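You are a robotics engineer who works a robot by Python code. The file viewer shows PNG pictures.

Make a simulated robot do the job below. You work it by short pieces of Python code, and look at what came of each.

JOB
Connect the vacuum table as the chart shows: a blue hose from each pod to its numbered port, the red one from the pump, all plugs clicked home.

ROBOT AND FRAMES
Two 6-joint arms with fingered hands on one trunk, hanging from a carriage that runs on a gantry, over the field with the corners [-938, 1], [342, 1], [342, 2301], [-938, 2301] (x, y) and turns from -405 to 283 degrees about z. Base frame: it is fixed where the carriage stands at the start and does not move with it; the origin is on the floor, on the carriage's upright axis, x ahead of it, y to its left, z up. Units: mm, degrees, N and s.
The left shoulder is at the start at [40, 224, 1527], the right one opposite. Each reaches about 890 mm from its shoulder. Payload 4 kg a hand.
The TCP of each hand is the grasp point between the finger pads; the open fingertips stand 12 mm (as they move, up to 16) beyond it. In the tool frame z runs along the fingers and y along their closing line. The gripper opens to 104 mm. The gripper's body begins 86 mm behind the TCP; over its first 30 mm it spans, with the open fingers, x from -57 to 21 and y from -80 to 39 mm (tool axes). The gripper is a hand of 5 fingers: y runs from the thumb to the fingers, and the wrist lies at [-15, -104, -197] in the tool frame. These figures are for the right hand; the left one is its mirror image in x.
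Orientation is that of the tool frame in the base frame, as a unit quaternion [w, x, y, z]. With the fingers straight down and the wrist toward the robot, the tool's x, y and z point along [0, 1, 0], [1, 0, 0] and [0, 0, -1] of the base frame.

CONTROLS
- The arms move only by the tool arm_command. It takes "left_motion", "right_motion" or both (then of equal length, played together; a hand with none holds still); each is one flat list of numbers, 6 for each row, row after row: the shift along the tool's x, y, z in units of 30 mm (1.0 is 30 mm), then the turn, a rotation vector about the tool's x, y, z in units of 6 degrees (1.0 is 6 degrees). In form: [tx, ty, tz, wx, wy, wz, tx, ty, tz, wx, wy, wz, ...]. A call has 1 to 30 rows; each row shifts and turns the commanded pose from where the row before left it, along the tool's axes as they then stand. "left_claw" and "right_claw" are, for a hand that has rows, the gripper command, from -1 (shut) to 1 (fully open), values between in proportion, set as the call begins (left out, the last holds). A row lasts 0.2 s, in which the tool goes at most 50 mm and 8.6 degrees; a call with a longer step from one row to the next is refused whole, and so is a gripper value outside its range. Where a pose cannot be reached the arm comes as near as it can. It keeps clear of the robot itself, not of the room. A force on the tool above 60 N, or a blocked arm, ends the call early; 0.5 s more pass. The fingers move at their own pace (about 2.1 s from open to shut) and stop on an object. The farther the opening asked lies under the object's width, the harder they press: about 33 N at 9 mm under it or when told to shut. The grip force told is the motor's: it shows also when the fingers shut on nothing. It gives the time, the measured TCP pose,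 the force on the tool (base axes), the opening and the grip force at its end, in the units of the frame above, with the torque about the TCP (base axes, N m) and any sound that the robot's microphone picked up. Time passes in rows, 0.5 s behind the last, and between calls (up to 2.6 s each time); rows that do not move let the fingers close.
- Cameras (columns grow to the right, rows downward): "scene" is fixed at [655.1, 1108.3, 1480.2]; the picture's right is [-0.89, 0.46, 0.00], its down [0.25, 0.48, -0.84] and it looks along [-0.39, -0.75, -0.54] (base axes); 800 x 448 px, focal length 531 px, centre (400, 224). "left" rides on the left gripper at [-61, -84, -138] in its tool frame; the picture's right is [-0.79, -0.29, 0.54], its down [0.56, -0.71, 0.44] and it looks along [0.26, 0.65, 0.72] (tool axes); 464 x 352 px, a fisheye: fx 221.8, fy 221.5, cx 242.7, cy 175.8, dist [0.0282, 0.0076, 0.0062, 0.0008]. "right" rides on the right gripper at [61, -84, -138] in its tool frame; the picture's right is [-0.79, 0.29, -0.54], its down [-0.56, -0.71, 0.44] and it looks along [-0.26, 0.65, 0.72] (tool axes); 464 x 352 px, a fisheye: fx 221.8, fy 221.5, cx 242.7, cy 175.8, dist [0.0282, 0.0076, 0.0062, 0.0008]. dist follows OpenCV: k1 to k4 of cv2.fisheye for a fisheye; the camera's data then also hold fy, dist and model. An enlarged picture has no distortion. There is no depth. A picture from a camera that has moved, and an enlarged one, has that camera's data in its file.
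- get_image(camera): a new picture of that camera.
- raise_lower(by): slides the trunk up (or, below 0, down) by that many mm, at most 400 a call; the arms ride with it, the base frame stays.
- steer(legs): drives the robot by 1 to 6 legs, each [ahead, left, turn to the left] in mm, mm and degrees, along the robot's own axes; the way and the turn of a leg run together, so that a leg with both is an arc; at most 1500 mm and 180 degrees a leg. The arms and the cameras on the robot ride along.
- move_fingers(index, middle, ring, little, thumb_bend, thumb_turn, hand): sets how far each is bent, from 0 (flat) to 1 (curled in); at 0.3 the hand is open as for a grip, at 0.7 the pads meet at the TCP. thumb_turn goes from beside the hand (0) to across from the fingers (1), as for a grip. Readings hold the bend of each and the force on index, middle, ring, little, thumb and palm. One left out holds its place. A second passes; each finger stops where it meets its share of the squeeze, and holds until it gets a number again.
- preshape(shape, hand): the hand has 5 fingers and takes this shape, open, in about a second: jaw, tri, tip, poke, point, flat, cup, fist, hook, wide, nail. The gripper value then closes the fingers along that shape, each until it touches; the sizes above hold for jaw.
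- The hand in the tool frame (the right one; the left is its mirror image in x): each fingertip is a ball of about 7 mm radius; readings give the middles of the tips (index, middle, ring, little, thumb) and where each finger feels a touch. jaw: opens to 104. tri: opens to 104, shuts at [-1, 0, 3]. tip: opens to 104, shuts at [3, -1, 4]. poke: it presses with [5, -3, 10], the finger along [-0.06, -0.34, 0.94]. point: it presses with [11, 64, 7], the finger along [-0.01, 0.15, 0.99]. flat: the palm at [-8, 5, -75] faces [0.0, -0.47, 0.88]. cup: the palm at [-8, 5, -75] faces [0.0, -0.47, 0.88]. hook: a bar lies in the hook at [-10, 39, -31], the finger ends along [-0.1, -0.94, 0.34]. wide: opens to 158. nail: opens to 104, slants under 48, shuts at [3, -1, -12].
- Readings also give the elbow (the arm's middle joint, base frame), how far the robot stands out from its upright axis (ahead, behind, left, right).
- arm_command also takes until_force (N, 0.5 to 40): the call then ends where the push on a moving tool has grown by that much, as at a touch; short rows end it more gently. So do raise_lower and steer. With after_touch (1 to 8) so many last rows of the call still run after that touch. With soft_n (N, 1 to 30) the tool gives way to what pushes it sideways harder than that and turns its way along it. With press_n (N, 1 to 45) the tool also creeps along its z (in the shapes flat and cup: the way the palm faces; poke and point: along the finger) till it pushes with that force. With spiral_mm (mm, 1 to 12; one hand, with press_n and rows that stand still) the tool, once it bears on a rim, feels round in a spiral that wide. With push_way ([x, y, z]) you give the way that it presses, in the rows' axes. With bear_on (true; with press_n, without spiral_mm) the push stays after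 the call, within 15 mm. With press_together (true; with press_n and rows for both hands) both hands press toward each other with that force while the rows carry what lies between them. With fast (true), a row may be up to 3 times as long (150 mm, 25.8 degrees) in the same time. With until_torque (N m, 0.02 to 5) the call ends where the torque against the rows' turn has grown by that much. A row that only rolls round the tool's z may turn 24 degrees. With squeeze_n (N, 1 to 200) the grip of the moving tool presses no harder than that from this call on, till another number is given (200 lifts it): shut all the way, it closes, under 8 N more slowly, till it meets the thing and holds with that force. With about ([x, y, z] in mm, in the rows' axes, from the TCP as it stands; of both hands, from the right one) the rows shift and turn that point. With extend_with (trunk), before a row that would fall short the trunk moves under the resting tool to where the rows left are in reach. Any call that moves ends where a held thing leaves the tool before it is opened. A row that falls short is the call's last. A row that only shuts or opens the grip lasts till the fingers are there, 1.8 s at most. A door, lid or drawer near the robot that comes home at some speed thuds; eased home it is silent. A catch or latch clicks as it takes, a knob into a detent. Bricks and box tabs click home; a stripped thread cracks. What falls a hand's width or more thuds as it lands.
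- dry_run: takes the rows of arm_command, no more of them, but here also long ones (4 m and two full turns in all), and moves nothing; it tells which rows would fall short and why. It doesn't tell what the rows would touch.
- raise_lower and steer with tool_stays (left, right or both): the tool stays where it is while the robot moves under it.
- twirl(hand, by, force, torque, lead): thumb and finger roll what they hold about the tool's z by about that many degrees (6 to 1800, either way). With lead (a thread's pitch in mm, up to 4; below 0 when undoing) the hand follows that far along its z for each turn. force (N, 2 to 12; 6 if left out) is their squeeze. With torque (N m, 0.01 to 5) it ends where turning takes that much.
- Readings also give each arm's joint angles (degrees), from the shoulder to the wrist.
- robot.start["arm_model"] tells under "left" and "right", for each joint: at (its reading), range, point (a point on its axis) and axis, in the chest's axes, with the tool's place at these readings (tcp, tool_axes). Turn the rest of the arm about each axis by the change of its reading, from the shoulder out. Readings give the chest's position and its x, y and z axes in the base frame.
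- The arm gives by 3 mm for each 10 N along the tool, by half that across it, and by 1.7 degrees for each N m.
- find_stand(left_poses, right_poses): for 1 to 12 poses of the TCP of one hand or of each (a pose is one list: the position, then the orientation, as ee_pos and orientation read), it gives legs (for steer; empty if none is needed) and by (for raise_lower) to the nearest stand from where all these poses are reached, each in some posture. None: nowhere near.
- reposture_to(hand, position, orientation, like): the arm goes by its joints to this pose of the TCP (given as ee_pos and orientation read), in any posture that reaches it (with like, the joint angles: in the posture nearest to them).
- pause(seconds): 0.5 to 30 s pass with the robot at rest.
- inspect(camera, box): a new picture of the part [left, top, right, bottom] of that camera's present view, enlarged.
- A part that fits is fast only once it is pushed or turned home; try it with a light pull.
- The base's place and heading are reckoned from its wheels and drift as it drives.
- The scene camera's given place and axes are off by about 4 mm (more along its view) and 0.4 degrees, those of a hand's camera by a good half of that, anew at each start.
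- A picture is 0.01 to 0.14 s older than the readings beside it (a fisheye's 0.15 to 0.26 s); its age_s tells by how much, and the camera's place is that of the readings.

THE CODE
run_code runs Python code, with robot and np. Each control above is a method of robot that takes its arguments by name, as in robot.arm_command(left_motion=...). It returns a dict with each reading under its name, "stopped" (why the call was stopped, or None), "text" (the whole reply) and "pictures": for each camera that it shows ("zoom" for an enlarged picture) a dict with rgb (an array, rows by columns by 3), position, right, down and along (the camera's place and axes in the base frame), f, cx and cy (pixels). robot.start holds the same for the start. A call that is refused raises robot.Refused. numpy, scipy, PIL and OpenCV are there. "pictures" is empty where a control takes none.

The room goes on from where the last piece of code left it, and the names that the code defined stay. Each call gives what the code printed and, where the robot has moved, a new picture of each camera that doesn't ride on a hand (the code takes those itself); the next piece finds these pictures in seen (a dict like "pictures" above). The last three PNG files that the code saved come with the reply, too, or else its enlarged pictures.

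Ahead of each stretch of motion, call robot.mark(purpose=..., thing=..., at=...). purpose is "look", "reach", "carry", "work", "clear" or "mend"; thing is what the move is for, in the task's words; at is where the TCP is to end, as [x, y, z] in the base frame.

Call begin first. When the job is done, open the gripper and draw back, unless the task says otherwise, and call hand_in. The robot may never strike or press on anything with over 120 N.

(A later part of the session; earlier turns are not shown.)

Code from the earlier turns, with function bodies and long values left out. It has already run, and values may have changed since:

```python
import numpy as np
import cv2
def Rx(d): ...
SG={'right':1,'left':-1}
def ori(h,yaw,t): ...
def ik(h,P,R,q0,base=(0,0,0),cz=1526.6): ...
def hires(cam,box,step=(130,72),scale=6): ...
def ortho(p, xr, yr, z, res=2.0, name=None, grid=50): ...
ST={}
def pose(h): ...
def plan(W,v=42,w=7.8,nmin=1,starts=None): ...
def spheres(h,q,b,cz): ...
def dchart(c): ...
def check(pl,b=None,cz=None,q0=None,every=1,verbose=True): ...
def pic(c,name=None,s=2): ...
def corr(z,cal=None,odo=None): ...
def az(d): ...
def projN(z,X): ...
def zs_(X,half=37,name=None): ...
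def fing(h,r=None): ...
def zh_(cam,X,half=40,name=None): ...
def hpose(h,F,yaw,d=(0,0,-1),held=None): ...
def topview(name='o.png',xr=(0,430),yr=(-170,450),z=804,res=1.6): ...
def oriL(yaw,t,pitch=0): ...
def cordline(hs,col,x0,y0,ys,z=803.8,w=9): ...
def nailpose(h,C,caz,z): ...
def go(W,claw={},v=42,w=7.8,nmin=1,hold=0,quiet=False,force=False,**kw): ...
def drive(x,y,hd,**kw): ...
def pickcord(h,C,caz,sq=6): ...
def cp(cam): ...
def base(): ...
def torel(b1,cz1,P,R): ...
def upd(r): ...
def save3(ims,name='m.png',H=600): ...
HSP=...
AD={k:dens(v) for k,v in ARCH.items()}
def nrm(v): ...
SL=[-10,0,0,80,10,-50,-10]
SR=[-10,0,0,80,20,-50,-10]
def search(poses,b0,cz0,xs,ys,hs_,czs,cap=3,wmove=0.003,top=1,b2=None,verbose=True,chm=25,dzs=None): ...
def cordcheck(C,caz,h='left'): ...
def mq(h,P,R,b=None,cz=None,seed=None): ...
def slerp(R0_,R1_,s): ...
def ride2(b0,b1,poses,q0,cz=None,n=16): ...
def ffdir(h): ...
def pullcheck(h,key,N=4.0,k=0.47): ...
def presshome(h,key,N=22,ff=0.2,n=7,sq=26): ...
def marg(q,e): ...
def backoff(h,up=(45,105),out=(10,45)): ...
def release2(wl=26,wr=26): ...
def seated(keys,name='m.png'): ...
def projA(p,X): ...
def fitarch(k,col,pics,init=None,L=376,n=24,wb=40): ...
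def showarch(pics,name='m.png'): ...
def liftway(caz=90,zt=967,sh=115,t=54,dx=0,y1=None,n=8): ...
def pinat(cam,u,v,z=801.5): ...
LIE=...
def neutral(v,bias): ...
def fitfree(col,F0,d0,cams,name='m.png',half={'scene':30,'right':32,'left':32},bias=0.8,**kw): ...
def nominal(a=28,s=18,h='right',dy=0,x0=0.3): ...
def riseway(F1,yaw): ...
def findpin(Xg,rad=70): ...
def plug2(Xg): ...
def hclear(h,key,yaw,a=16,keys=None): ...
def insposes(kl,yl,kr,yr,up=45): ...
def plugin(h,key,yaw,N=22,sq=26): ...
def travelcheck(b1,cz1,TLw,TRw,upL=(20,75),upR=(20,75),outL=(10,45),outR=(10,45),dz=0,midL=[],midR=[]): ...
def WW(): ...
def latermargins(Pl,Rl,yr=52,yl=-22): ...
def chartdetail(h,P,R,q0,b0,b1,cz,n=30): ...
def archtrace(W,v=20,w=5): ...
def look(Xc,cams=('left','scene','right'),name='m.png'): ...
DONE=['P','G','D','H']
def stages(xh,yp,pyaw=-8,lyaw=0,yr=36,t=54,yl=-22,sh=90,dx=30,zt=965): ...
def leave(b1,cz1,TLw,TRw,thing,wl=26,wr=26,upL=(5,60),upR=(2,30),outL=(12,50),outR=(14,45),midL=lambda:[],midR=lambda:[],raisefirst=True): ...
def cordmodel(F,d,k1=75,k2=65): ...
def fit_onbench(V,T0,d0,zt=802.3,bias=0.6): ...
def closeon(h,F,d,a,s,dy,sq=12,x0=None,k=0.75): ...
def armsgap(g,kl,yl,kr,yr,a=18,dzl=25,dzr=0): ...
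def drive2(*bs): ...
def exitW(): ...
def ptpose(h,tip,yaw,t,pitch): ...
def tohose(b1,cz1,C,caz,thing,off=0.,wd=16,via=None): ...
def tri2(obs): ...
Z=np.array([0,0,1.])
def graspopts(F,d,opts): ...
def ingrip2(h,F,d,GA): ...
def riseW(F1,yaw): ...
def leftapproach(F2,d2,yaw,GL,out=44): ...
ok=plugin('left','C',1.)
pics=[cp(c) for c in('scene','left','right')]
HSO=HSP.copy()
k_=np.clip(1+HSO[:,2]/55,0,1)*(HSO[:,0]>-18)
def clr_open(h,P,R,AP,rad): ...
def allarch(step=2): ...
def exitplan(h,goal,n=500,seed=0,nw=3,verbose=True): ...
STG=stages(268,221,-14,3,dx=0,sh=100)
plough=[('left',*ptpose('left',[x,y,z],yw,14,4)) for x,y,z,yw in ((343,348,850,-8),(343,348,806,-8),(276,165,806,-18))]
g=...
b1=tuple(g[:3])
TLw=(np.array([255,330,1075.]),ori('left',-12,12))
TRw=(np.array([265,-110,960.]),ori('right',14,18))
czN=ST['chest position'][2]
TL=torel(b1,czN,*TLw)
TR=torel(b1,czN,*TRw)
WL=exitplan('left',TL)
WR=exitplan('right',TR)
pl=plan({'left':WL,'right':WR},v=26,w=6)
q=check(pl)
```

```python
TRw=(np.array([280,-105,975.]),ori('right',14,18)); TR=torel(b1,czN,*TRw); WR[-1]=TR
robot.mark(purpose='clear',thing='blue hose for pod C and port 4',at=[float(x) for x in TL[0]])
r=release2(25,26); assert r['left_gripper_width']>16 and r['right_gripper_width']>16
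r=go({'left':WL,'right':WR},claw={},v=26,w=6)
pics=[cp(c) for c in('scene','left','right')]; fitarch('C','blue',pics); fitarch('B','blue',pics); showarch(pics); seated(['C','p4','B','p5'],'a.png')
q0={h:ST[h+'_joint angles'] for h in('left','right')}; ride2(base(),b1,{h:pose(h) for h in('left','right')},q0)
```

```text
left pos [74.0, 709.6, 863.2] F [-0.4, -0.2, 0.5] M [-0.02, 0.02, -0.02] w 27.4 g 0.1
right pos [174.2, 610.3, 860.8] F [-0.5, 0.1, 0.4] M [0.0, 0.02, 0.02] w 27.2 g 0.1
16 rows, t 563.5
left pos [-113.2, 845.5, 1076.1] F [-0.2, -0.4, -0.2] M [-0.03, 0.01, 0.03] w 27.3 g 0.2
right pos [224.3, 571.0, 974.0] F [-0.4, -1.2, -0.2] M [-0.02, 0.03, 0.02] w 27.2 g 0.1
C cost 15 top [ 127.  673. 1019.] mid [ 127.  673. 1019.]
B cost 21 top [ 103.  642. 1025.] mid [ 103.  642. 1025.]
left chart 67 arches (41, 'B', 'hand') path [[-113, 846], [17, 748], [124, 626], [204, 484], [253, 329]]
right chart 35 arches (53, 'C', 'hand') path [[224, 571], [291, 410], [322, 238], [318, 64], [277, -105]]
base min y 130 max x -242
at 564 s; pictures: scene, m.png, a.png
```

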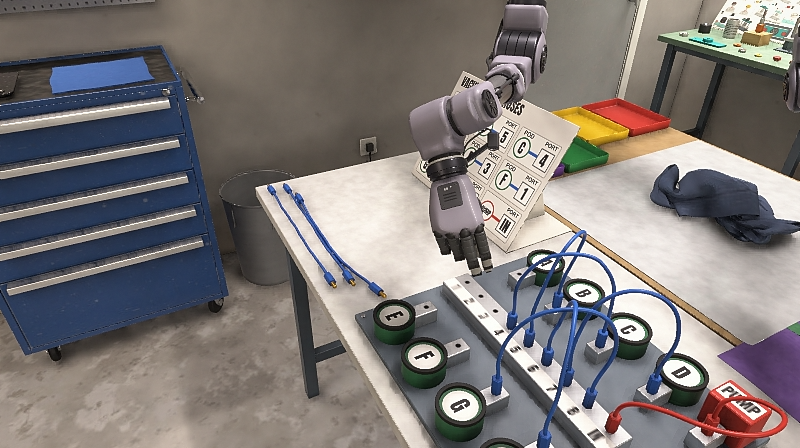

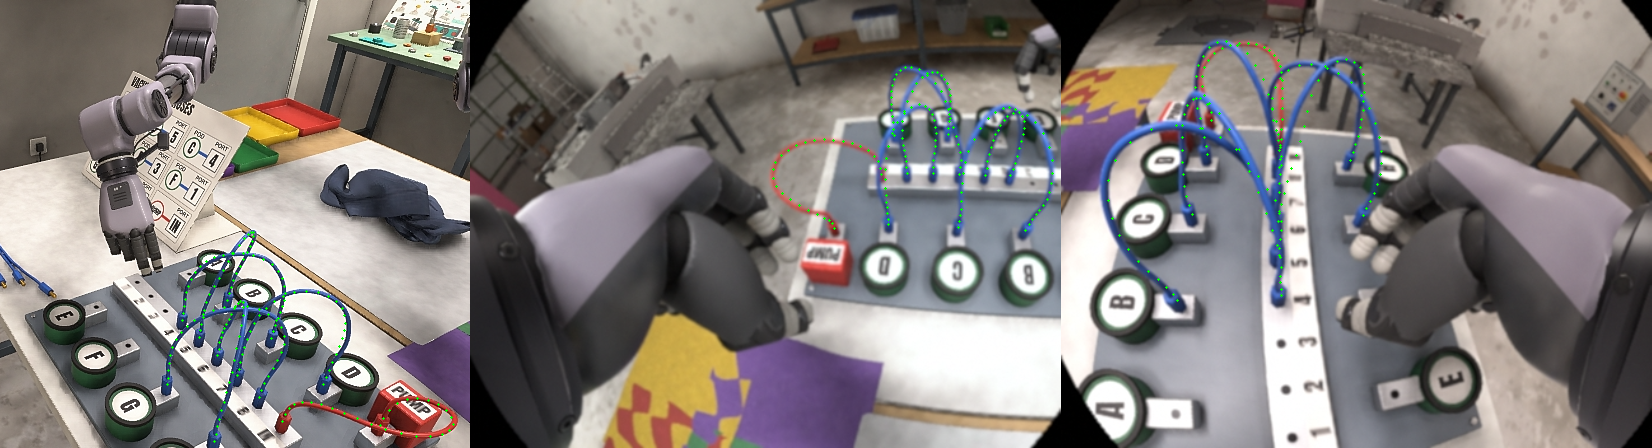

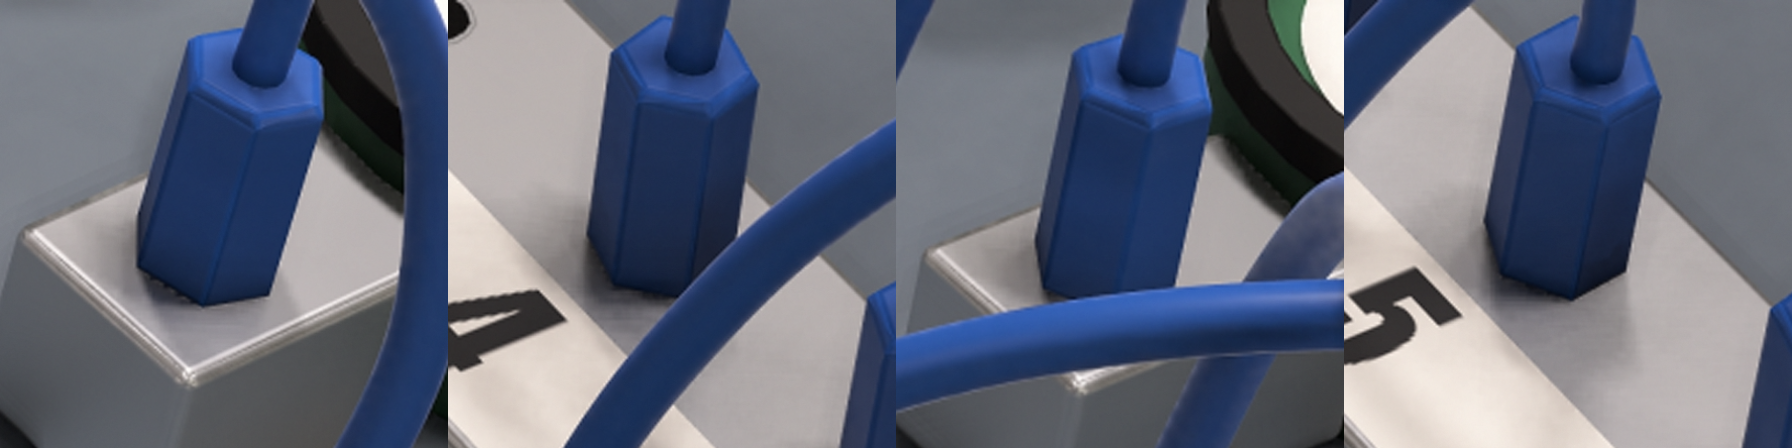

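```python
hs=hires('scene',[300,245,400,301]); hs['cam']='scene'; hs=corr(hs); ortho(hs,(290,420),(240,420),804,4,'o.png')
def ptpose(h,tip,yaw,t,pitch):
    R=ori(h,yaw,t)@Rx(pitch); c=np.array([SG[h]*12.,64.,0.]); return np.array(tip,float)-R@c,R
Pd,Rd=ptpose('left',[343,354,806],-8,14,4)
robot.mark(purpose='reach',thing='blue hose for pod E and port 3',at=[float(x) for x in Pd])
r=drive(*b1)
r=upd(robot.preshape(shape='point',hand='left')); print(r['left_fingertips'])
```

```text
left pos [252.6, 325.3, 1076.0] F [0.6, 0.6, -0.2] M [-0.02, 0.04, -0.01] w 27.3 g 0.0
right pos [276.1, -109.8, 974.4] F [0.8, -0.5, 0.2] M [-0.02, 0.0, 0.0] w 27.2 g 0.0
t 566.3 base [-245.5, 126.7, -10.5] [-245.7, 128.4, 1507.3]
[[-12.1, 62.6, 0.1], [10.0, -8.0, -52.0], [25.6, -9.9, -58.5], [42.0, -10.6, -59.7], [-20.0, 33.0, -27.2]]
at 568 s; pictures: scene, o.png
```

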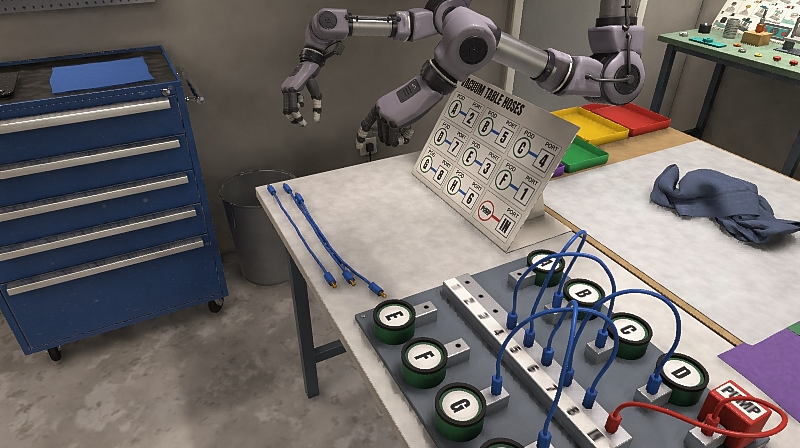

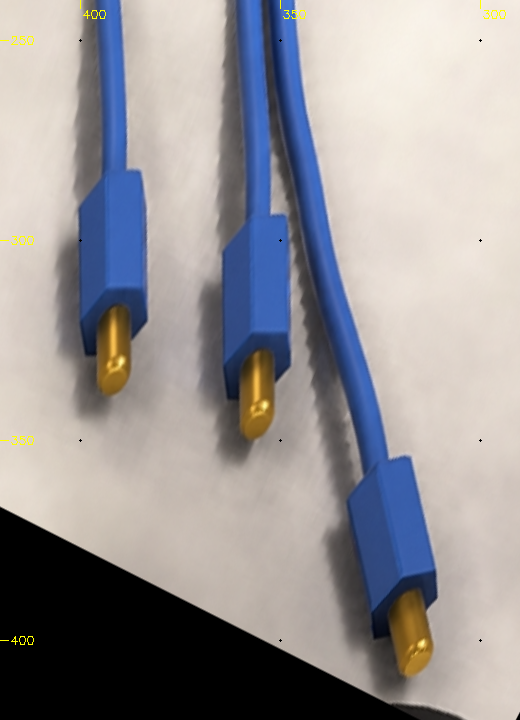

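```python
W={'left':[ptpose('left',[336,350,880],-8,14,4),ptpose('left',[341,355,828],-8,14,4)]}; pl=plan(W,v=28,w=5); check(pl); print(min(mq('left',P,R_) for P,R_ in zip(*pl['left'])))
r=go(W,v=28,w=5)
def tipcheck(h,X0):
    p,R=pose(h); tip=p+R@np.array(ST[h+'_fingertips'][0]); print('tip',tip); ims=[]
    for z in (zh_(h,X0+[0,0,6],55),zs_(X0+[0,0,10],30)):
        im=z['rgb'].copy(); an=np.radians(np.arange(24)*15)
        cv2.polylines(im,[projN(z,np.r_[tip[:2],803.]+np.c_[np.cos(an),np.sin(an),0*an]*7).astype(np.int32)],True,(255,255,0),1)
        cv2.circle(im,tuple(projN(z,tip[None])[0].astype(int)),3,(255,0,255),-1); ims.append(im)
    save3(ims,'m.png',500)
tipcheck('left',np.array([341,355,804.]))
```

```text
left ikerr 0.0 chart (67, 'elbow', 0) qend [  8.  13.   0.  61.  37. -39. -14.] maxdq 8.0 j2min 13.0 j6 -75.0 -39.0
4.9
11 rows, t 570.6
left pos [281.3, 376.9, 830.1] F [-0.4, 0.6, 0.1] M [0.01, 0.01, -0.02] w 95.9 g 0.0
tip [340.5 357.4 828.5]
at 571 s; pictures: scene, m.png
```

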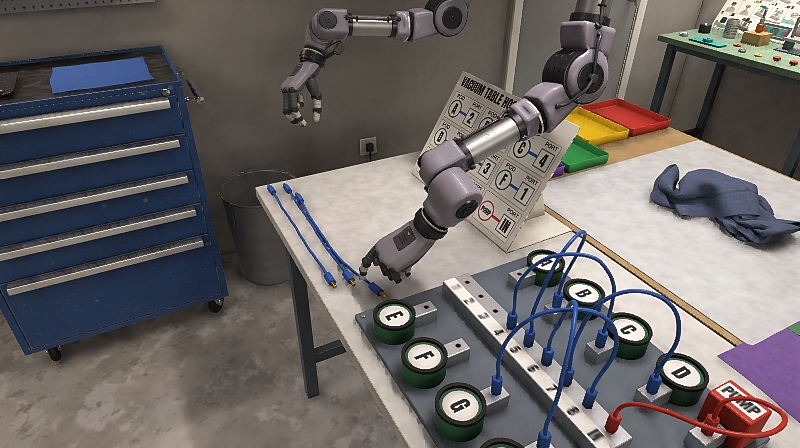

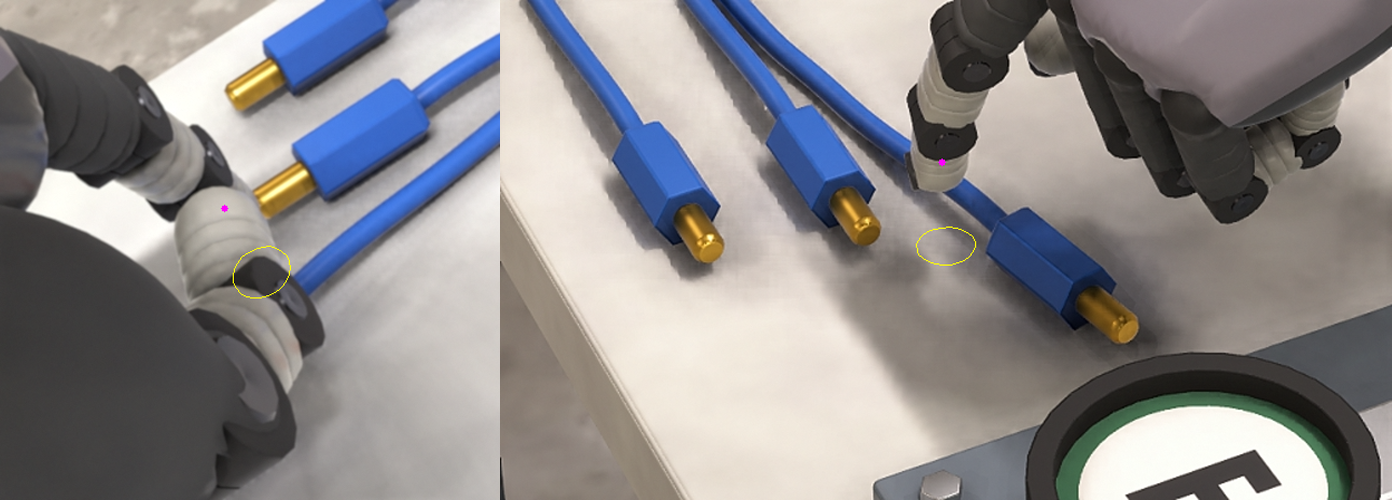

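```python
p,R=pose('left')
r=go({'left':[(p+[0.5,-3,-23.5],R)]},v=7,until_force=1.5); fing('left',r)
p,R=pose('left'); c_=np.array(r['left_fingertips'][0]); tip=p+R@c_; print('tip',tip)
def tp(x,y,yw):
    Rr=ori('left',yw,14)@Rx(4); return np.array([x,y,tip[2]+0.3])-Rr@c_,Rr
W={'left':[tp(326,336,-9),tp(300,272,-13),tp(277,168,-18)]}; pl=plan(W,v=18,w=5); check(pl); print(min(mq('left',P,R_) for P,R_ in zip(*pl['left'])))
look(tip,cams=('scene',))
```

```text
5 rows, t 572.6
STOPPED: stopped in row 5 (left hand): the force on the tool changed by as much as was asked; the commanded pose now lies on the row's line, as far along as the tool got
left pos [280.4, 373.1, 807.4] F [0.1, 0.4, 1.3] M [0.0, -0.08, 0.01] w 0.0 g 0.1
left bend [0.29, 1.0, 1.0, 1.0, 0.99, 0.87] ff [1.1, 0.0, 0.1, 0.1, 0.1, 0.1] tips [-12.2, 63.0, 0.9] [-18.4, 30.7, -26.9] touch [[-9.1, 64.1, 5.8], None, None, None, None]
tip [340.8 351.5 805.3]
left ikerr 0.0 chart (44, 'elbow', 10) qend [  4.  -6.   0.  64.  18. -38. -16.] maxdq 3.0 j2min -6.0 j6 -38.0 -35.0
5.3
at 573 s; pictures: scene, m.png
```

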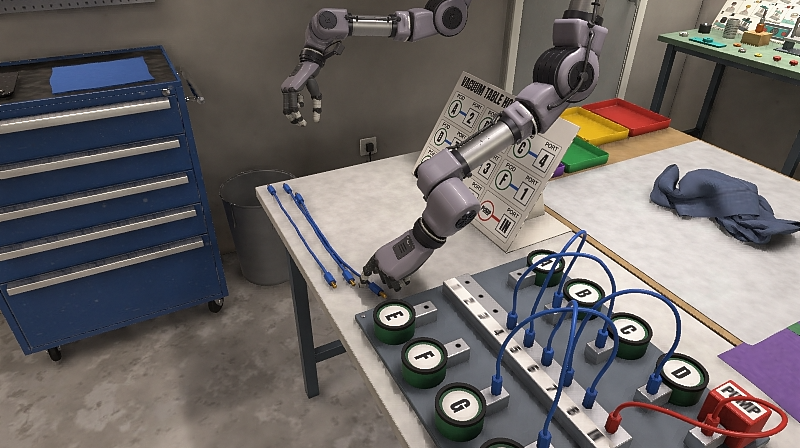

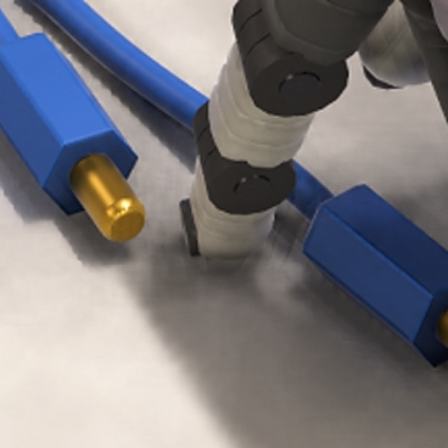

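```python
robot.mark(purpose='work',thing='blue hose for pod E and port 3, drawn clear of its neighbour',at=[float(x) for x in W['left'][-1][0]])
Pe,Re=W['left'][-1]
r=go(W,v=18,w=5); fing('left',r)
hs=topview('o.png')
```

```text
13 rows, t 575.6
left pos [222.6, 200.7, 807.8] F [0.3, -0.2, 0.5] M [-0.01, -0.04, 0.03] w 96.1 g 0.0
left bend [0.29, 1.0, 1.0, 1.0, 0.99, 0.87] ff [0.1, 0.0, 0.0, 0.0, 0.1, 0.1] tips [-11.4, 63.1, 0.2] [-18.4, 30.7, -26.9] touch None
at 576 s; pictures: scene, o.png
```

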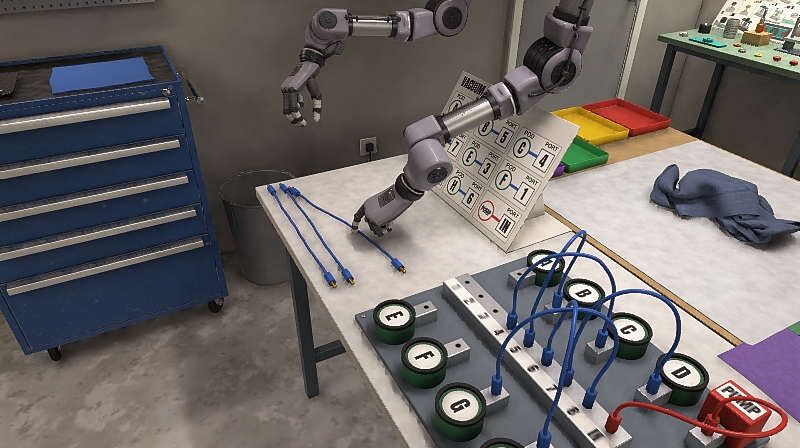

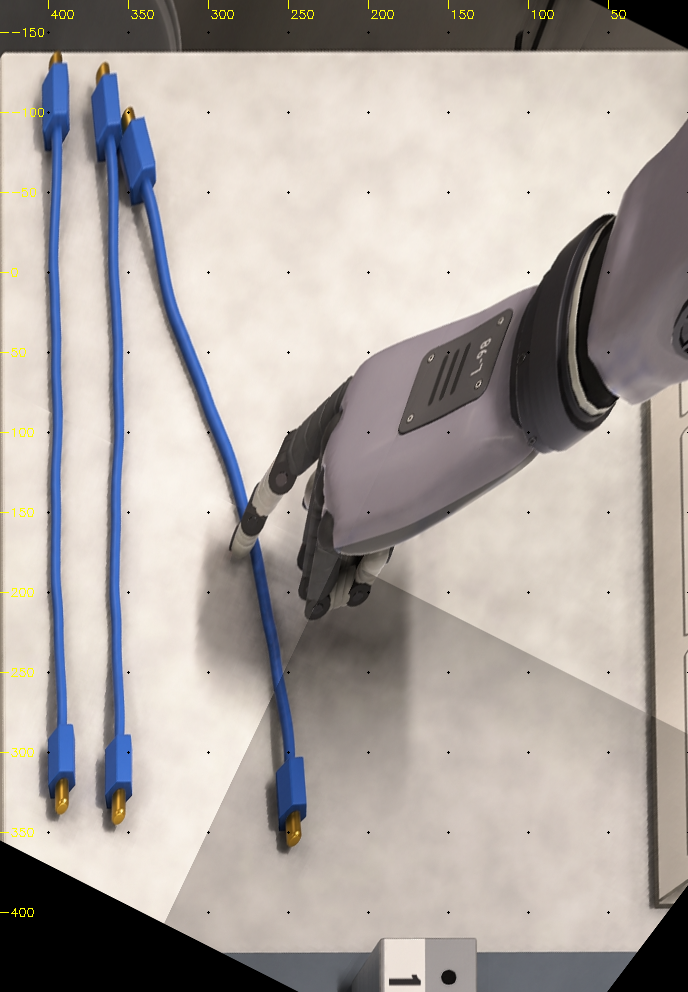

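```python
LIE[3]=[(351,-103),(338,-52),(326,10),(300,90),(272,164),(250,290),(247,358)]; LIE[2]=[(367,-130),(361,-80),(359,100),(356,290),(356,345)]
for pyaw,dx,sh in ((-6,-10,85),(0,-10,85),(-6,-20,80),(4,-15,85)):
    STG=stages(272,164,pyaw,3,dx=dx,sh=sh); print(pyaw,dx,sh,end=' ')
    g=search(list(STG.values()),base(),1507,np.arange(-290,-100,10),np.arange(5,140,10),np.arange(-15,11,2.5),[1492,1507,1522,1537],chm=25,verbose=False)
```

```text
-6 -10 85 stand [-280.   95.  -10. 1492.] margins [2.  2.  2.4 4.3 3.7] chart 38 arch 366
0 -10 85 stand [-280.  105.  -10. 1492.] margins [2.1 2.2 2.2 6.  2.8] chart 39 arch 366
-6 -20 80 stand [-250.  125.  -15. 1507.] margins [2.  2.7 2.5 2.7 2.5] chart 43 arch 358
4 -15 85 stand [-280.   85.  -10. 1492.] margins [2.3 1.9 3.7 2.5 4.3] chart 38 arch 366
at 576 s; pictures: none, as the robot has not moved
```

```python
for pyaw in (-10,-6,0,6,12):
    P,R=nailpose('left',[271,167,0],90+pyaw,795); Ph,Rh=nailpose('left',[271,167,0],90+pyaw,826)
    q,e,_=ik('left',P,R,ST['left_joint angles'],base(),1507.); print(pyaw,mq('left',P,R),mq('left',Ph,Rh),q.round(),round(min(dchart(c)-r for c,r,t in spheres('left',q,base(),1507.))))
for dx,sh,ly in ((-20,70,0),(-20,55,0),(-30,55,-5),(-10,55,-5)):
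    STG=stages(272,164,-6,ly,dx=dx,sh=sh,yl=-30); print(dx,sh,ly,[(k,mq(v[0],v[1],v[2],seed=SL if v[0]=='left' else SR)) for k,v in STG.items()])
```

```text
-10 -0.1 -2.5 [ 15. -12.   0.  35. -43. -16.  38.] 76
-6 -0.0 -2.8 [ 15. -11.   0.  33. -53. -17.  51.] 73
0 -0.0 -3.2 [ 15. -11.   0.  31. -64. -19.  67.] 72
6 -1.2 -3.5 [ 16. -12.   0.  29. -71. -22.  78.] 73
12 -2.0 -4.0 [ 17. -12.   0.  27. -75. -26.  87.] 76
-20 70 0 [('pick', -0.0), ('lift', 2.0), ('rg', 6.8), ('rh', 6.5), ('lg', 2.1)]
-20 55 0 [('pick', -0.0), ('lift', 4.2), ('rg', 5.1), ('rh', 3.8), ('lg', 3.5)]
-30 55 -5 [('pick', -0.0), ('lift', 5.9), ('rg', 3.8), ('rh', 2.8), ('lg', 3.1)]
-10 55 -5 [('pick', -0.0), ('lift', 6.7), ('rg', 4.7), ('rh', 2.7), ('lg', 4.3)]
at 576 s; pictures: none, as the robot has not moved
```

```python
for pyaw,dx,sh,ly in ((-6,-20,75,0),(0,-20,75,0),(-6,-20,85,0)):
    STG=stages(272,164,pyaw,ly,dx=dx,sh=sh,yl=-26); hov=('left',*nailpose('left',[271,166,0],90+pyaw,826))
    g=search([hov]+list(STG.values()),base(),1507,np.arange(-290,-190,10),np.arange(40,140,10),np.arange(-20,1,2.5),[1507],chm=25,verbose=True,wmove=0.006)
```

```text
stand [-270.   110.   -12.5 1507. ] margins [0.9 1.  3.6 2.  1.6 5.1] chart 49 arch 350
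    left [ 12 -10  48 -31 -26  30]
    left [ 18  -8  30 -50 -15  51]
    left [  0  -4  86  45 -41   7]
    right [ 32  -8  28  41 -54 -60]
    right [ 13  -9  95  33 -87 -31]
    left [ 14  -6  56  30 -35 -29]
stand [-260.  120.  -15. 1507.] margins [0.6 1.7 3.4 1.6 0.5 5.1] chart 48 arch 343
    left [  9 -10  50 -41 -28  45]
    left [ 14  -8  34 -57 -20  64]
    left [ -3  -4  89  44 -39  10]
    right [ 33  -9  26  41 -55 -62]
    right [ 13 -11  94  32 -88 -33]
    left [ 11  -6  60  28 -35 -25]
stand [-260.   100.   -12.5 1507. ] margins [1.2 1.6 3.5 4.1 1.6 4.4] chart 49 arch 359
    left [ 10 -10  52 -29 -27  27]
    left [ 15  -8  36 -42 -17  43]
    left [ -1  -5  88  45 -41   7]
    right [ 27  -8  37  39 -57 -57]
    right [ 11  -9  97  33 -87 -31]
    left [ 12  -7  58  29 -36 -28]
at 576 s; pictures: none, as the robot has not moved
```

```python
b1=(-260,88,-11.5)
STG=stages(272,164,-4,0,dx=-20,sh=90,yl=-26); print([(k,mq(v[0],v[1],v[2],b=b1,seed=SL if v[0]=='left' else SR)) for k,v in STG.items()],mq('left',*nailpose('left',[271,166,0],86,826),b=b1))
p,R=pose('left'); robot.mark(purpose='reach',thing='blue hose for pod E and port 3',at=[272.,167.,795.])
Pu=p+[28,18,52]; r=go({'left':[(p+[3,2,14],R),(Pu,ori('left',-8,4))]},v=22,w=6)
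hs=topview('o.png'); c=cordline(hs,'blue',252,280,np.arange(280,110,-12),w=8); print(c.round(1))
```

```text
[('pick', 1.6), ('lift', 6.4), ('rg', 4.8), ('rh', 1.5), ('lg', 4.5)] 1.4
5 rows, t 577.1
left pos [251.0, 219.2, 860.5] F [-0.1, -0.6, -0.1] M [-0.01, 0.01, 0.03] w 96.1 g 0.1
[[251.2 280.    6.9]
 [253.4 268.    6.9]
 [255.9 256.    6.9]
 [257.8 244.    6.8]
 [259.8 232.    7.1]
 [262.5 220.    7.3]
 [265.1 208.    6.8]
 [267.4 196.    7. ]
 [269.8 184.    7.1]
 [272.4 172.    7.2]
 [275.7 160.    7.5]
 [278.9 148.    7.4]
 [281.7 136.    7.2]
 [284.  124.    0. ]
 [289.9 112.    3.9]]
at 577 s; pictures: scene, o.png
```

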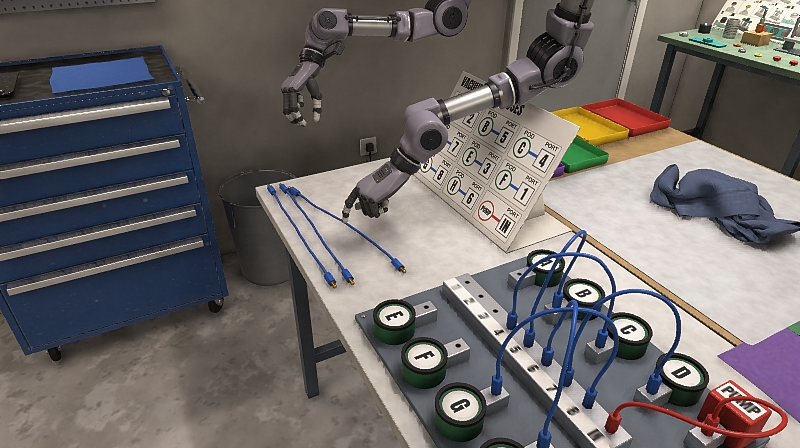

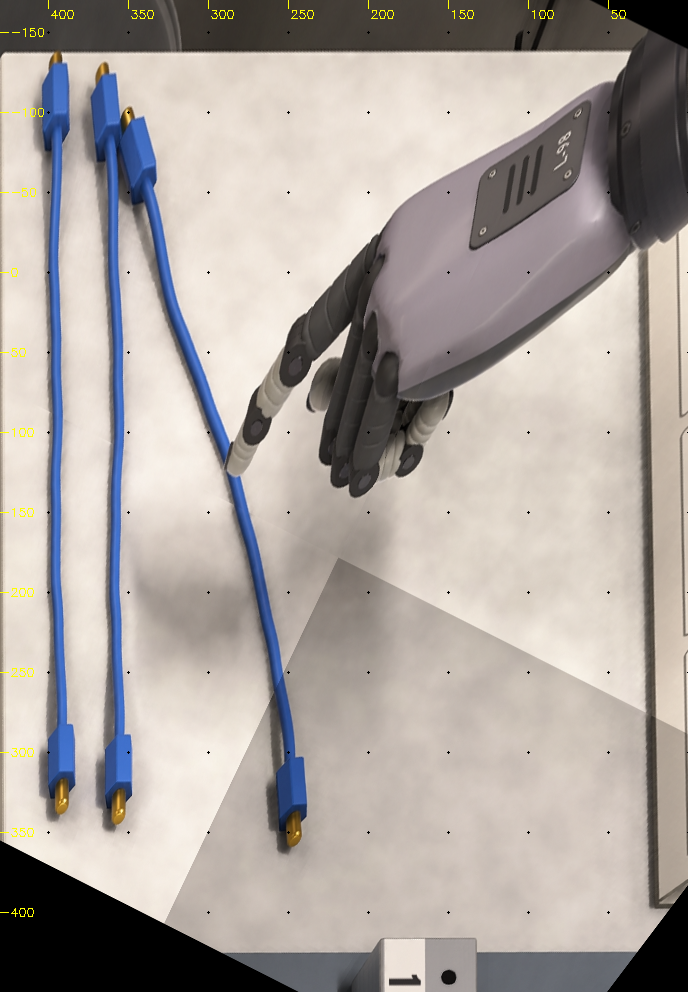

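```python
C=np.array([274.3,165,803.3]); caz=86
tohose(b1,ST['chest position'][2],C,caz,'blue hose for pod E and port 3',off=-2,wd=19)
cordcheck(C,104)
```

```text
left pos [238.2, 168.9, 860.1] F [0.2, -0.1, -0.9] M [-0.04, 0.02, -0.01] w 96.1 g 0.1
right pos [257.8, -159.6, 973.4] F [0.6, 1.3, 0.5] M [0.0, 0.0, -0.02] w 27.2 g 0.0
t 578.5 base [-257.3, 89.9, -11.5] [-260.0, 88.8, 1505.8]
variant 1 margin 0.6
left ikerr 0.0 chart (30, 'elbow', 0) qend [ 10. -10.   0.  51. -30. -27.  29.] maxdq 9.0 j2min -10.0 j6 -37.0 -27.0
7 rows, t 581.4
left pos [272.3, 168.0, 825.9] F [-0.1, -0.8, 0.5] M [0.04, 0.02, 0.0] w 24.1 g 0.1
left bend [0.72, 0.93, 0.95, 0.96, 0.5, 1.0] ff [0.0, 0.0, 0.0, 0.0, 0.0, 0.0] tips [-7.0, 15.4, -11.0] [-0.7, -22.3, -12.9] touch None
cord by hand camera [273.8 275.2 276.6 277.8 279. ] width [6.7 6.7 6.6 6.6 6.6] at pinch x 272.6 az 105 | tips middle [268.6 164.5 837.9]
at 581 s; pictures: scene, m.png
```

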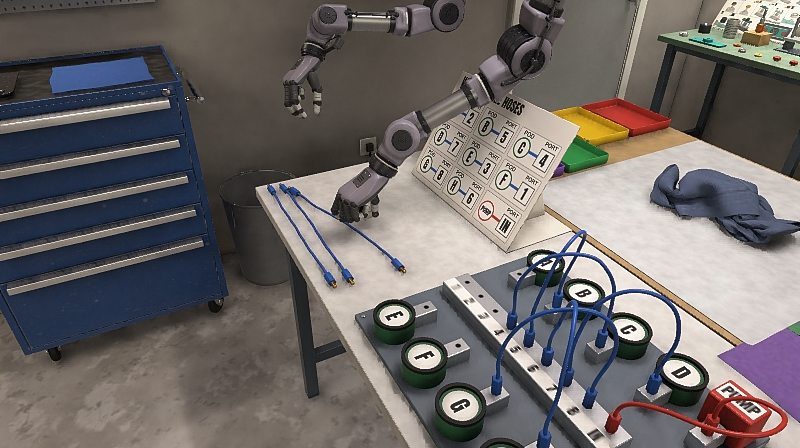

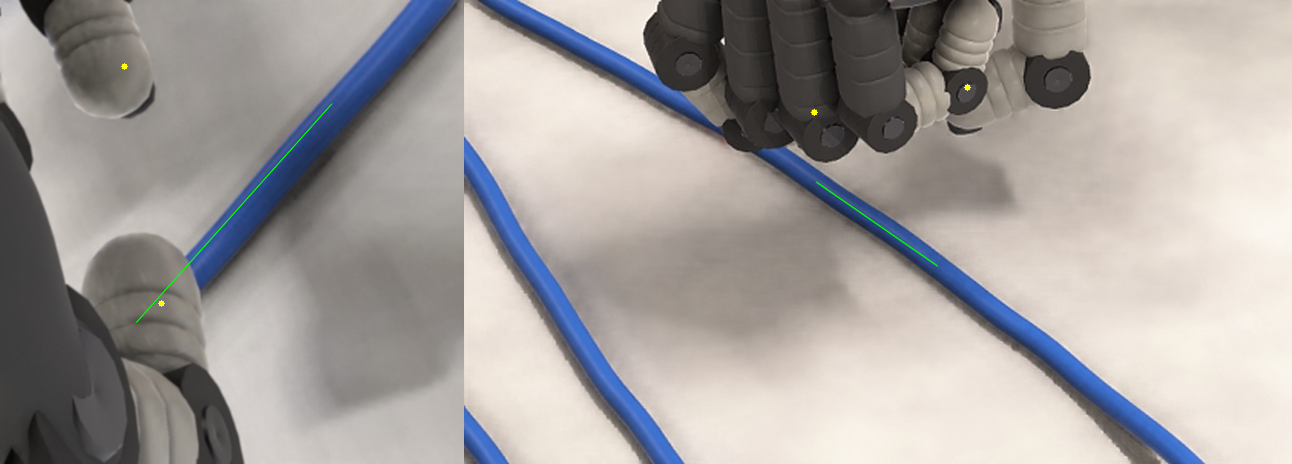

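```python
C=np.array([273.2,165.5,803.3]); P,R=nailpose('left',C,caz,793); print(mq('left',P,R)); check(plan({'left':[(P,R)]}))
pickcord('left',C,caz); del LIE[3]
WL=liftway(90,zt=1008,sh=72,dx=-26,y1=2); pl=plan({'left':WL},v=18,w=5); check(pl); print([mq('left',P,R_) for P,R_ in zip(*pl['left'])])
zl=zh_('left',C,44); zs=zs_(C+[0,0,10],40); save3([zl['rgb'],zs['rgb']],'m.png',464)
```

```text
1.5
left ikerr 0.0 chart (54, 'elbow', 0) qend [ 15.  -8.   0.  34. -44. -17.  46.] maxdq 19.0 j2min -10.0 j6 -27.0 -17.0
5 rows, t 584.0
STOPPED: stopped in row 5 (left hand): the force on the tool changed by as much as was asked; the commanded pose now lies on the row's line, as far along as the tool got
left pos [275.0, 168.6, 795.9] F [-0.7, 0.6, 3.1] M [-0.02, 0.01, -0.02] w 18.9 g 0.0
left pos [275.6, 168.8, 794.9] F [-0.3, 0.0, 4.3] M [-0.01, 0.0, 0.02] w 0.6 g 0.0
left bend [0.75, 0.93, 0.95, 0.96, 0.52, 1.0] ff [2.0, 0.1, 0.1, 0.0, 3.4, 0.0] tips [-6.2, 4.5, -10.8] [0.1, -10.8, -13.1] touch [[-6.4, 4.1, -3.3], None, None, None, [-4.7, -7.6, -3.5]]
left ikerr 0.0 chart (35, 'elbow', 12) qend [ -4.  -3.   0.  99.  40. -46.  16.] maxdq 9.0 j2min -10.0 j6 -47.0 -17.0
[1.5, 2.2, 1.8, 1.3, 1.5, 2.1, 3.0, 4.0, 4.9, 5.9, 6.6, 7.3, 7.6, 7.7, -15.2, -14.2]
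at 586 s; pictures: scene, m.png
```

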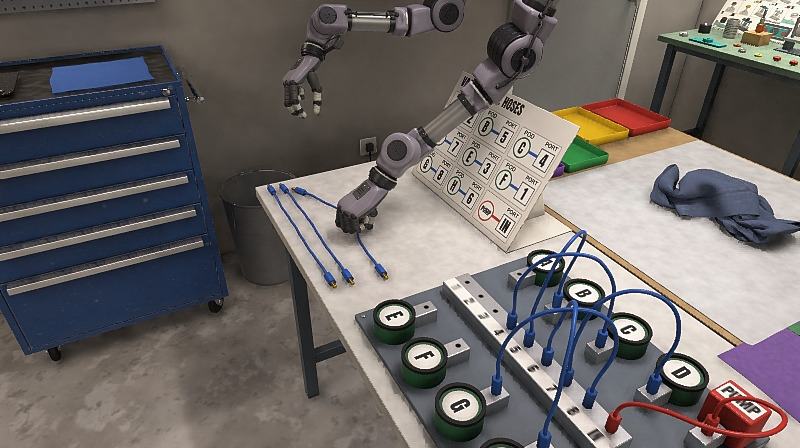

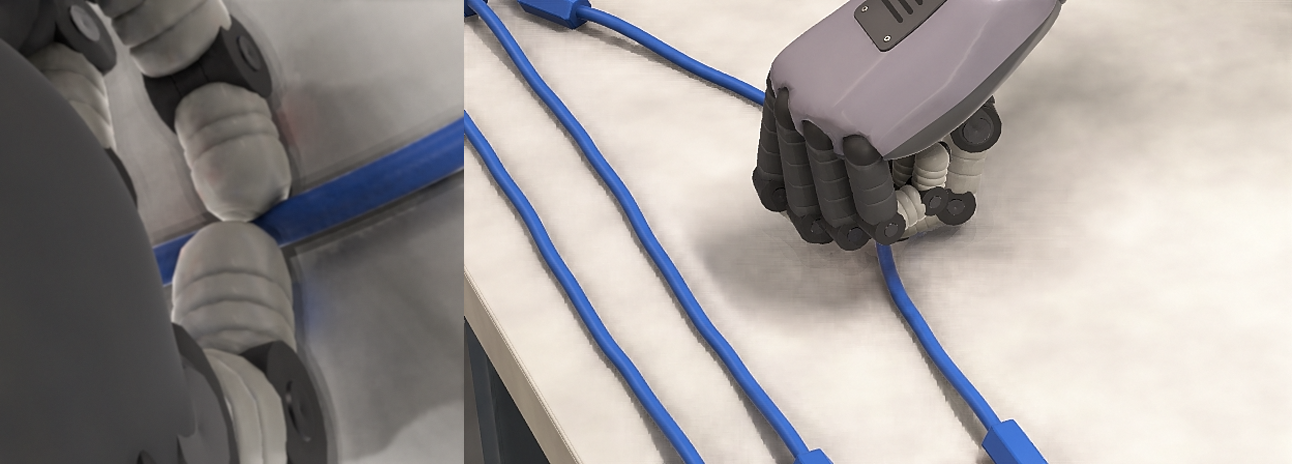

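```python
robot.mark(purpose='carry',thing='blue hose for pod E and port 3',at=[float(WL[-1][0][0]),float(WL[-1][0][1]),967.])
r=go({'left':WL},v=16,w=5); fing('left',r)
```

```text
17 rows, t 589.9
left pos [248.0, 95.0, 1008.4] F [-0.3, 0.0, 0.1] M [0.04, -0.04, 0.0] w 0.0 g 6.1
left bend [0.76, 1.0, 1.0, 1.0, 0.52, 1.0] ff [0.0, 0.0, 0.0, 0.0, 0.0, 0.1] tips [-5.8, 2.7, -11.9] [-0.7, -9.3, -12.9] touch None
at 590 s; pictures: scene
```

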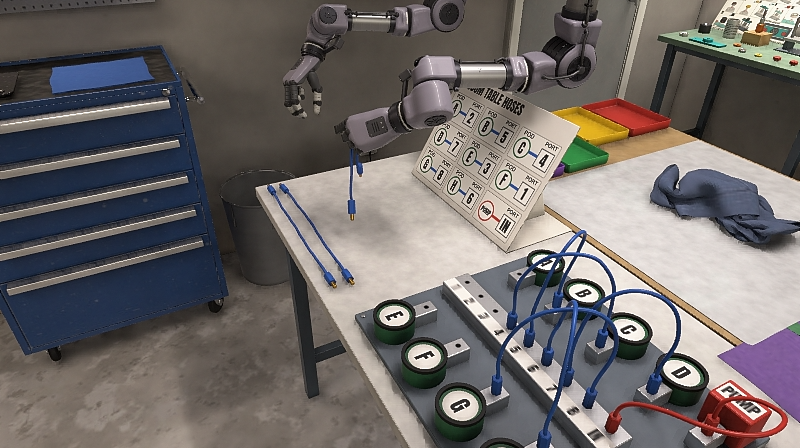

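```python
pic('right','r.png',2); pic('left','l.png',2); z=zs_(np.array([240,20,880.]),110); save3([z['rgb']],'m.png',600)
```

```text
at 593 s; pictures: r.png, l.png, m.png
```

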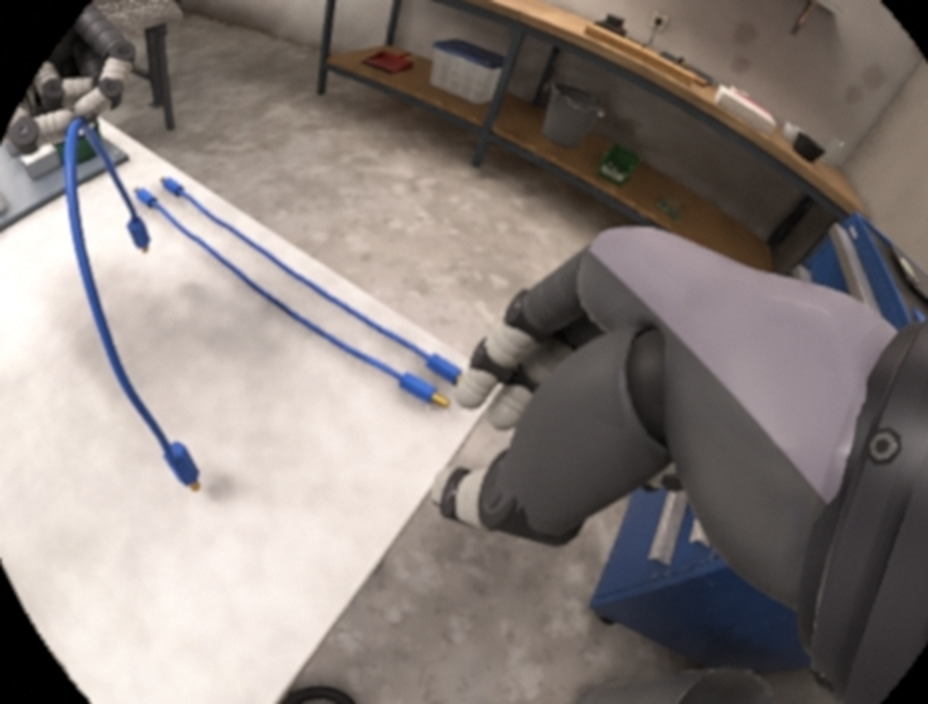

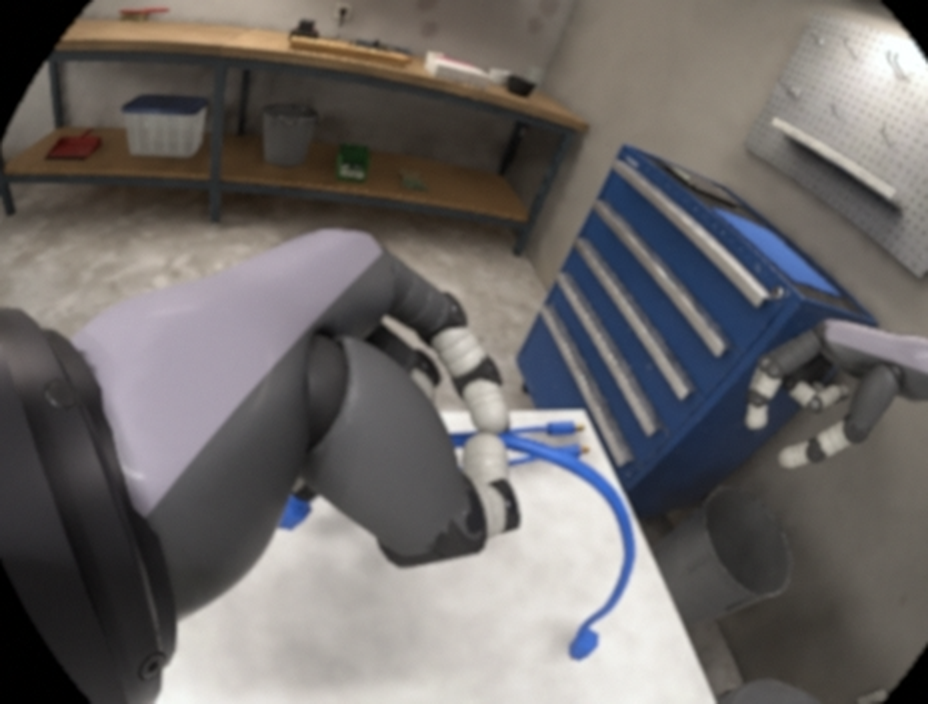

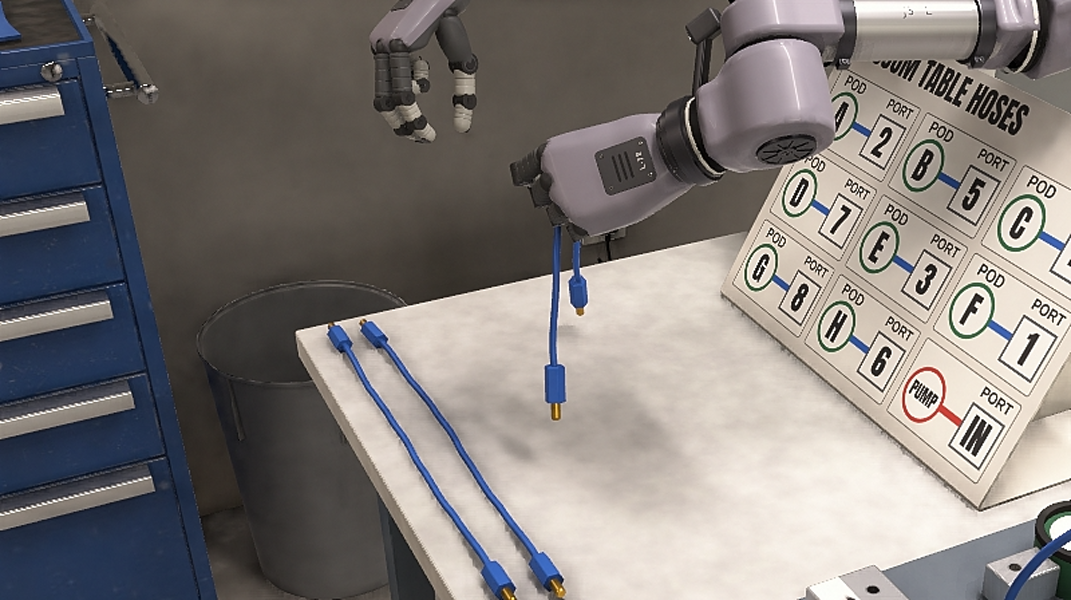

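```python
pr,pl_=cp('right'),cp('left')
Xf=tri2([(pr,181/2,463/2),(pl_,584/2,644/2)]); Xn=tri2([(pr,138/2,233/2),(pl_,296/2,512/2)]); print(Xf,Xn)
for sx,sy in ((0,0),(-15,-15),(-20,-30),(0,-30),(-30,-45)):
    Ff=np.r_[Xf[:2]+[sx,sy]-az(60)[:2]*12,815]; Fn=np.r_[Xn[:2]+[sx,sy]+az(60)[:2]*5,815]
    print(sx,sy,'rg',[mq('right',*hpose('right',Ff,y,-az(60)*0.25-Z,held=nominal(26,19,'right',-5)),seed=SR) for y in(26,36,46)],
      'rh',[mq('right',*hpose('right',np.r_[Fn[:2]-az(63)[:2]*205,1016],y,-Z,held=nominal(22,20,'right',-5)),seed=SR) for y in (30,40)],
      'lg',[mq('left',*hpose('left',Fn,y,az(60)*0.3-Z,held=nominal(26,20,'left',-4)),seed=SL) for y in(-32,-22)])
```

```text
[182.4 -11.2 843.9] [284.8 171.5 873.5]
0 0 rg [-4.1, -1.3, 0.9] rh [-10.0, -7.5] lg [8.6, 6.3]
-15 -15 rg [-3.2, -0.9, 2.2] rh [-7.9, -5.6] lg [8.7, 6.3]
-20 -30 rg [-1.7, 0.4, 3.2] rh [-5.3, -3.2] lg [7.2, 5.3]
0 -30 rg [-1.0, 1.7, 0.8] rh [-4.9, -2.6] lg [8.2, 5.9]
-30 -45 rg [-0.1, 1.7, 3.8] rh [-2.7, -0.7] lg [5.2, 3.3]
at 596 s; pictures: none, as the robot has not moved
```

```python
p,R=pose('left')
for sx,sy,t in ((-20,-50,59),(-20,-60,59),(-25,-45,60)):
    print(sx,sy,t,mq('left',p+[sx,sy,-40],oriL(2,t)),'rg',[mq('right',*hpose('right',np.r_[Xf[:2]+[sx,sy]-az(60)[:2]*28,815],y,-az(60)*0.35-Z,held=nominal(26,19,'right',-5)),seed=SR) for y in(26,36,46)])
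W={'left':[(p+[-15,-42,-4],oriL(2,58)),(p+[-20,-50,-20],oriL(2,59)),(p+[-20,-50,-41],oriL(2,59))]}; check(plan(W,v=11,w=5))
r=go(W,v=11,w=5)
pic('right','r.png',2)
```

```text
-20 -50 59 2.4 rg [-0.6, 1.5, 4.2]
-20 -60 59 1.0 rg [0.6, 2.6, 5.3]
-25 -45 60 3.4 rg [-1.1, 0.8, 3.2]
left ikerr 0.0 chart (29, 'elbow', 9) qend [ -5.  -8.   0.  90.  48. -39.   4.] maxdq 2.0 j2min -10.0 j6 -46.0 -39.0
10 rows, t 599.4
left pos [228.7, 46.1, 967.0] F [-0.1, 0.0, -1.2] M [-0.01, -0.02, -0.03] w 0.0 g 6.0
at 600 s; pictures: scene, r.png
```

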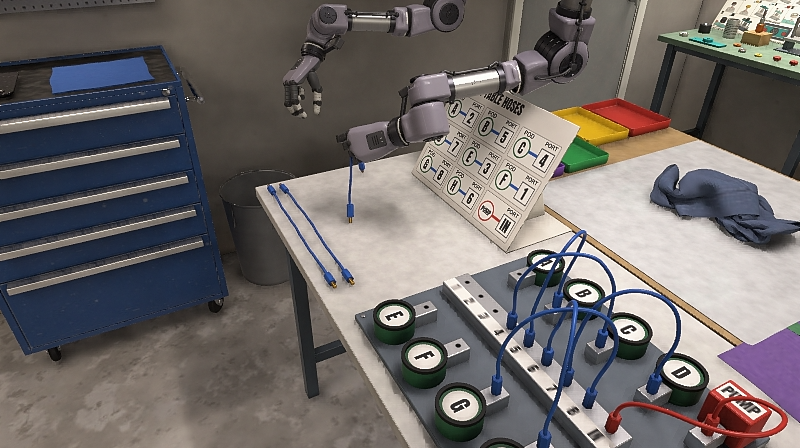

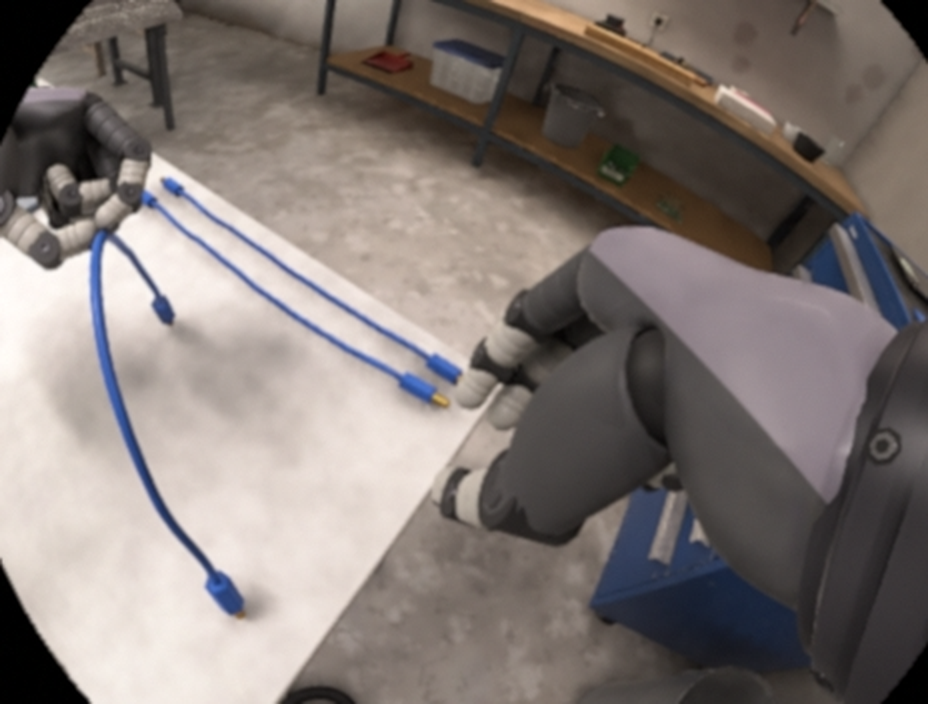

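```python
T0=pinat('right',242,616); print(T0)
Fr,dr_,ro=fitfree('blue',T0+[3,5,14],[-0.15,-0.3,-1],('left','right'),bias=0.8,wp=3,half={'left':22,'right':26},rolls=(0,15,30,45))
X=cordmodel(Fr,dr_); graspopts(Fr,dr_,[(y,27,-6) for y in (28,34,40,46,52)])
c=findpin(np.array([262,110.])); print([(a,X_.round(),n) for a,X_,n in c])
```

```text
[139.7 -96.9 801.5]
F [142.8 -90.5 813.7] d [-22. -36. -91.] tip [139.5 -96.  799.9] roll 26 score 1044
28 27 -6 margins [2.6, 0.5, -1.5] cord 13
34 27 -6 margins [3.9, 1.9, -0.0] cord 13
40 27 -6 margins [5.8, 3.7, 1.5] cord 13
46 27 -6 margins [3.0, 3.4, 3.6] cord 12
52 27 -6 margins [-9.0, -6.6, -0.4] cord 11
[(17, array([271., 125., 806.]), np.int32(1002))]
at 600 s; pictures: m.png
```

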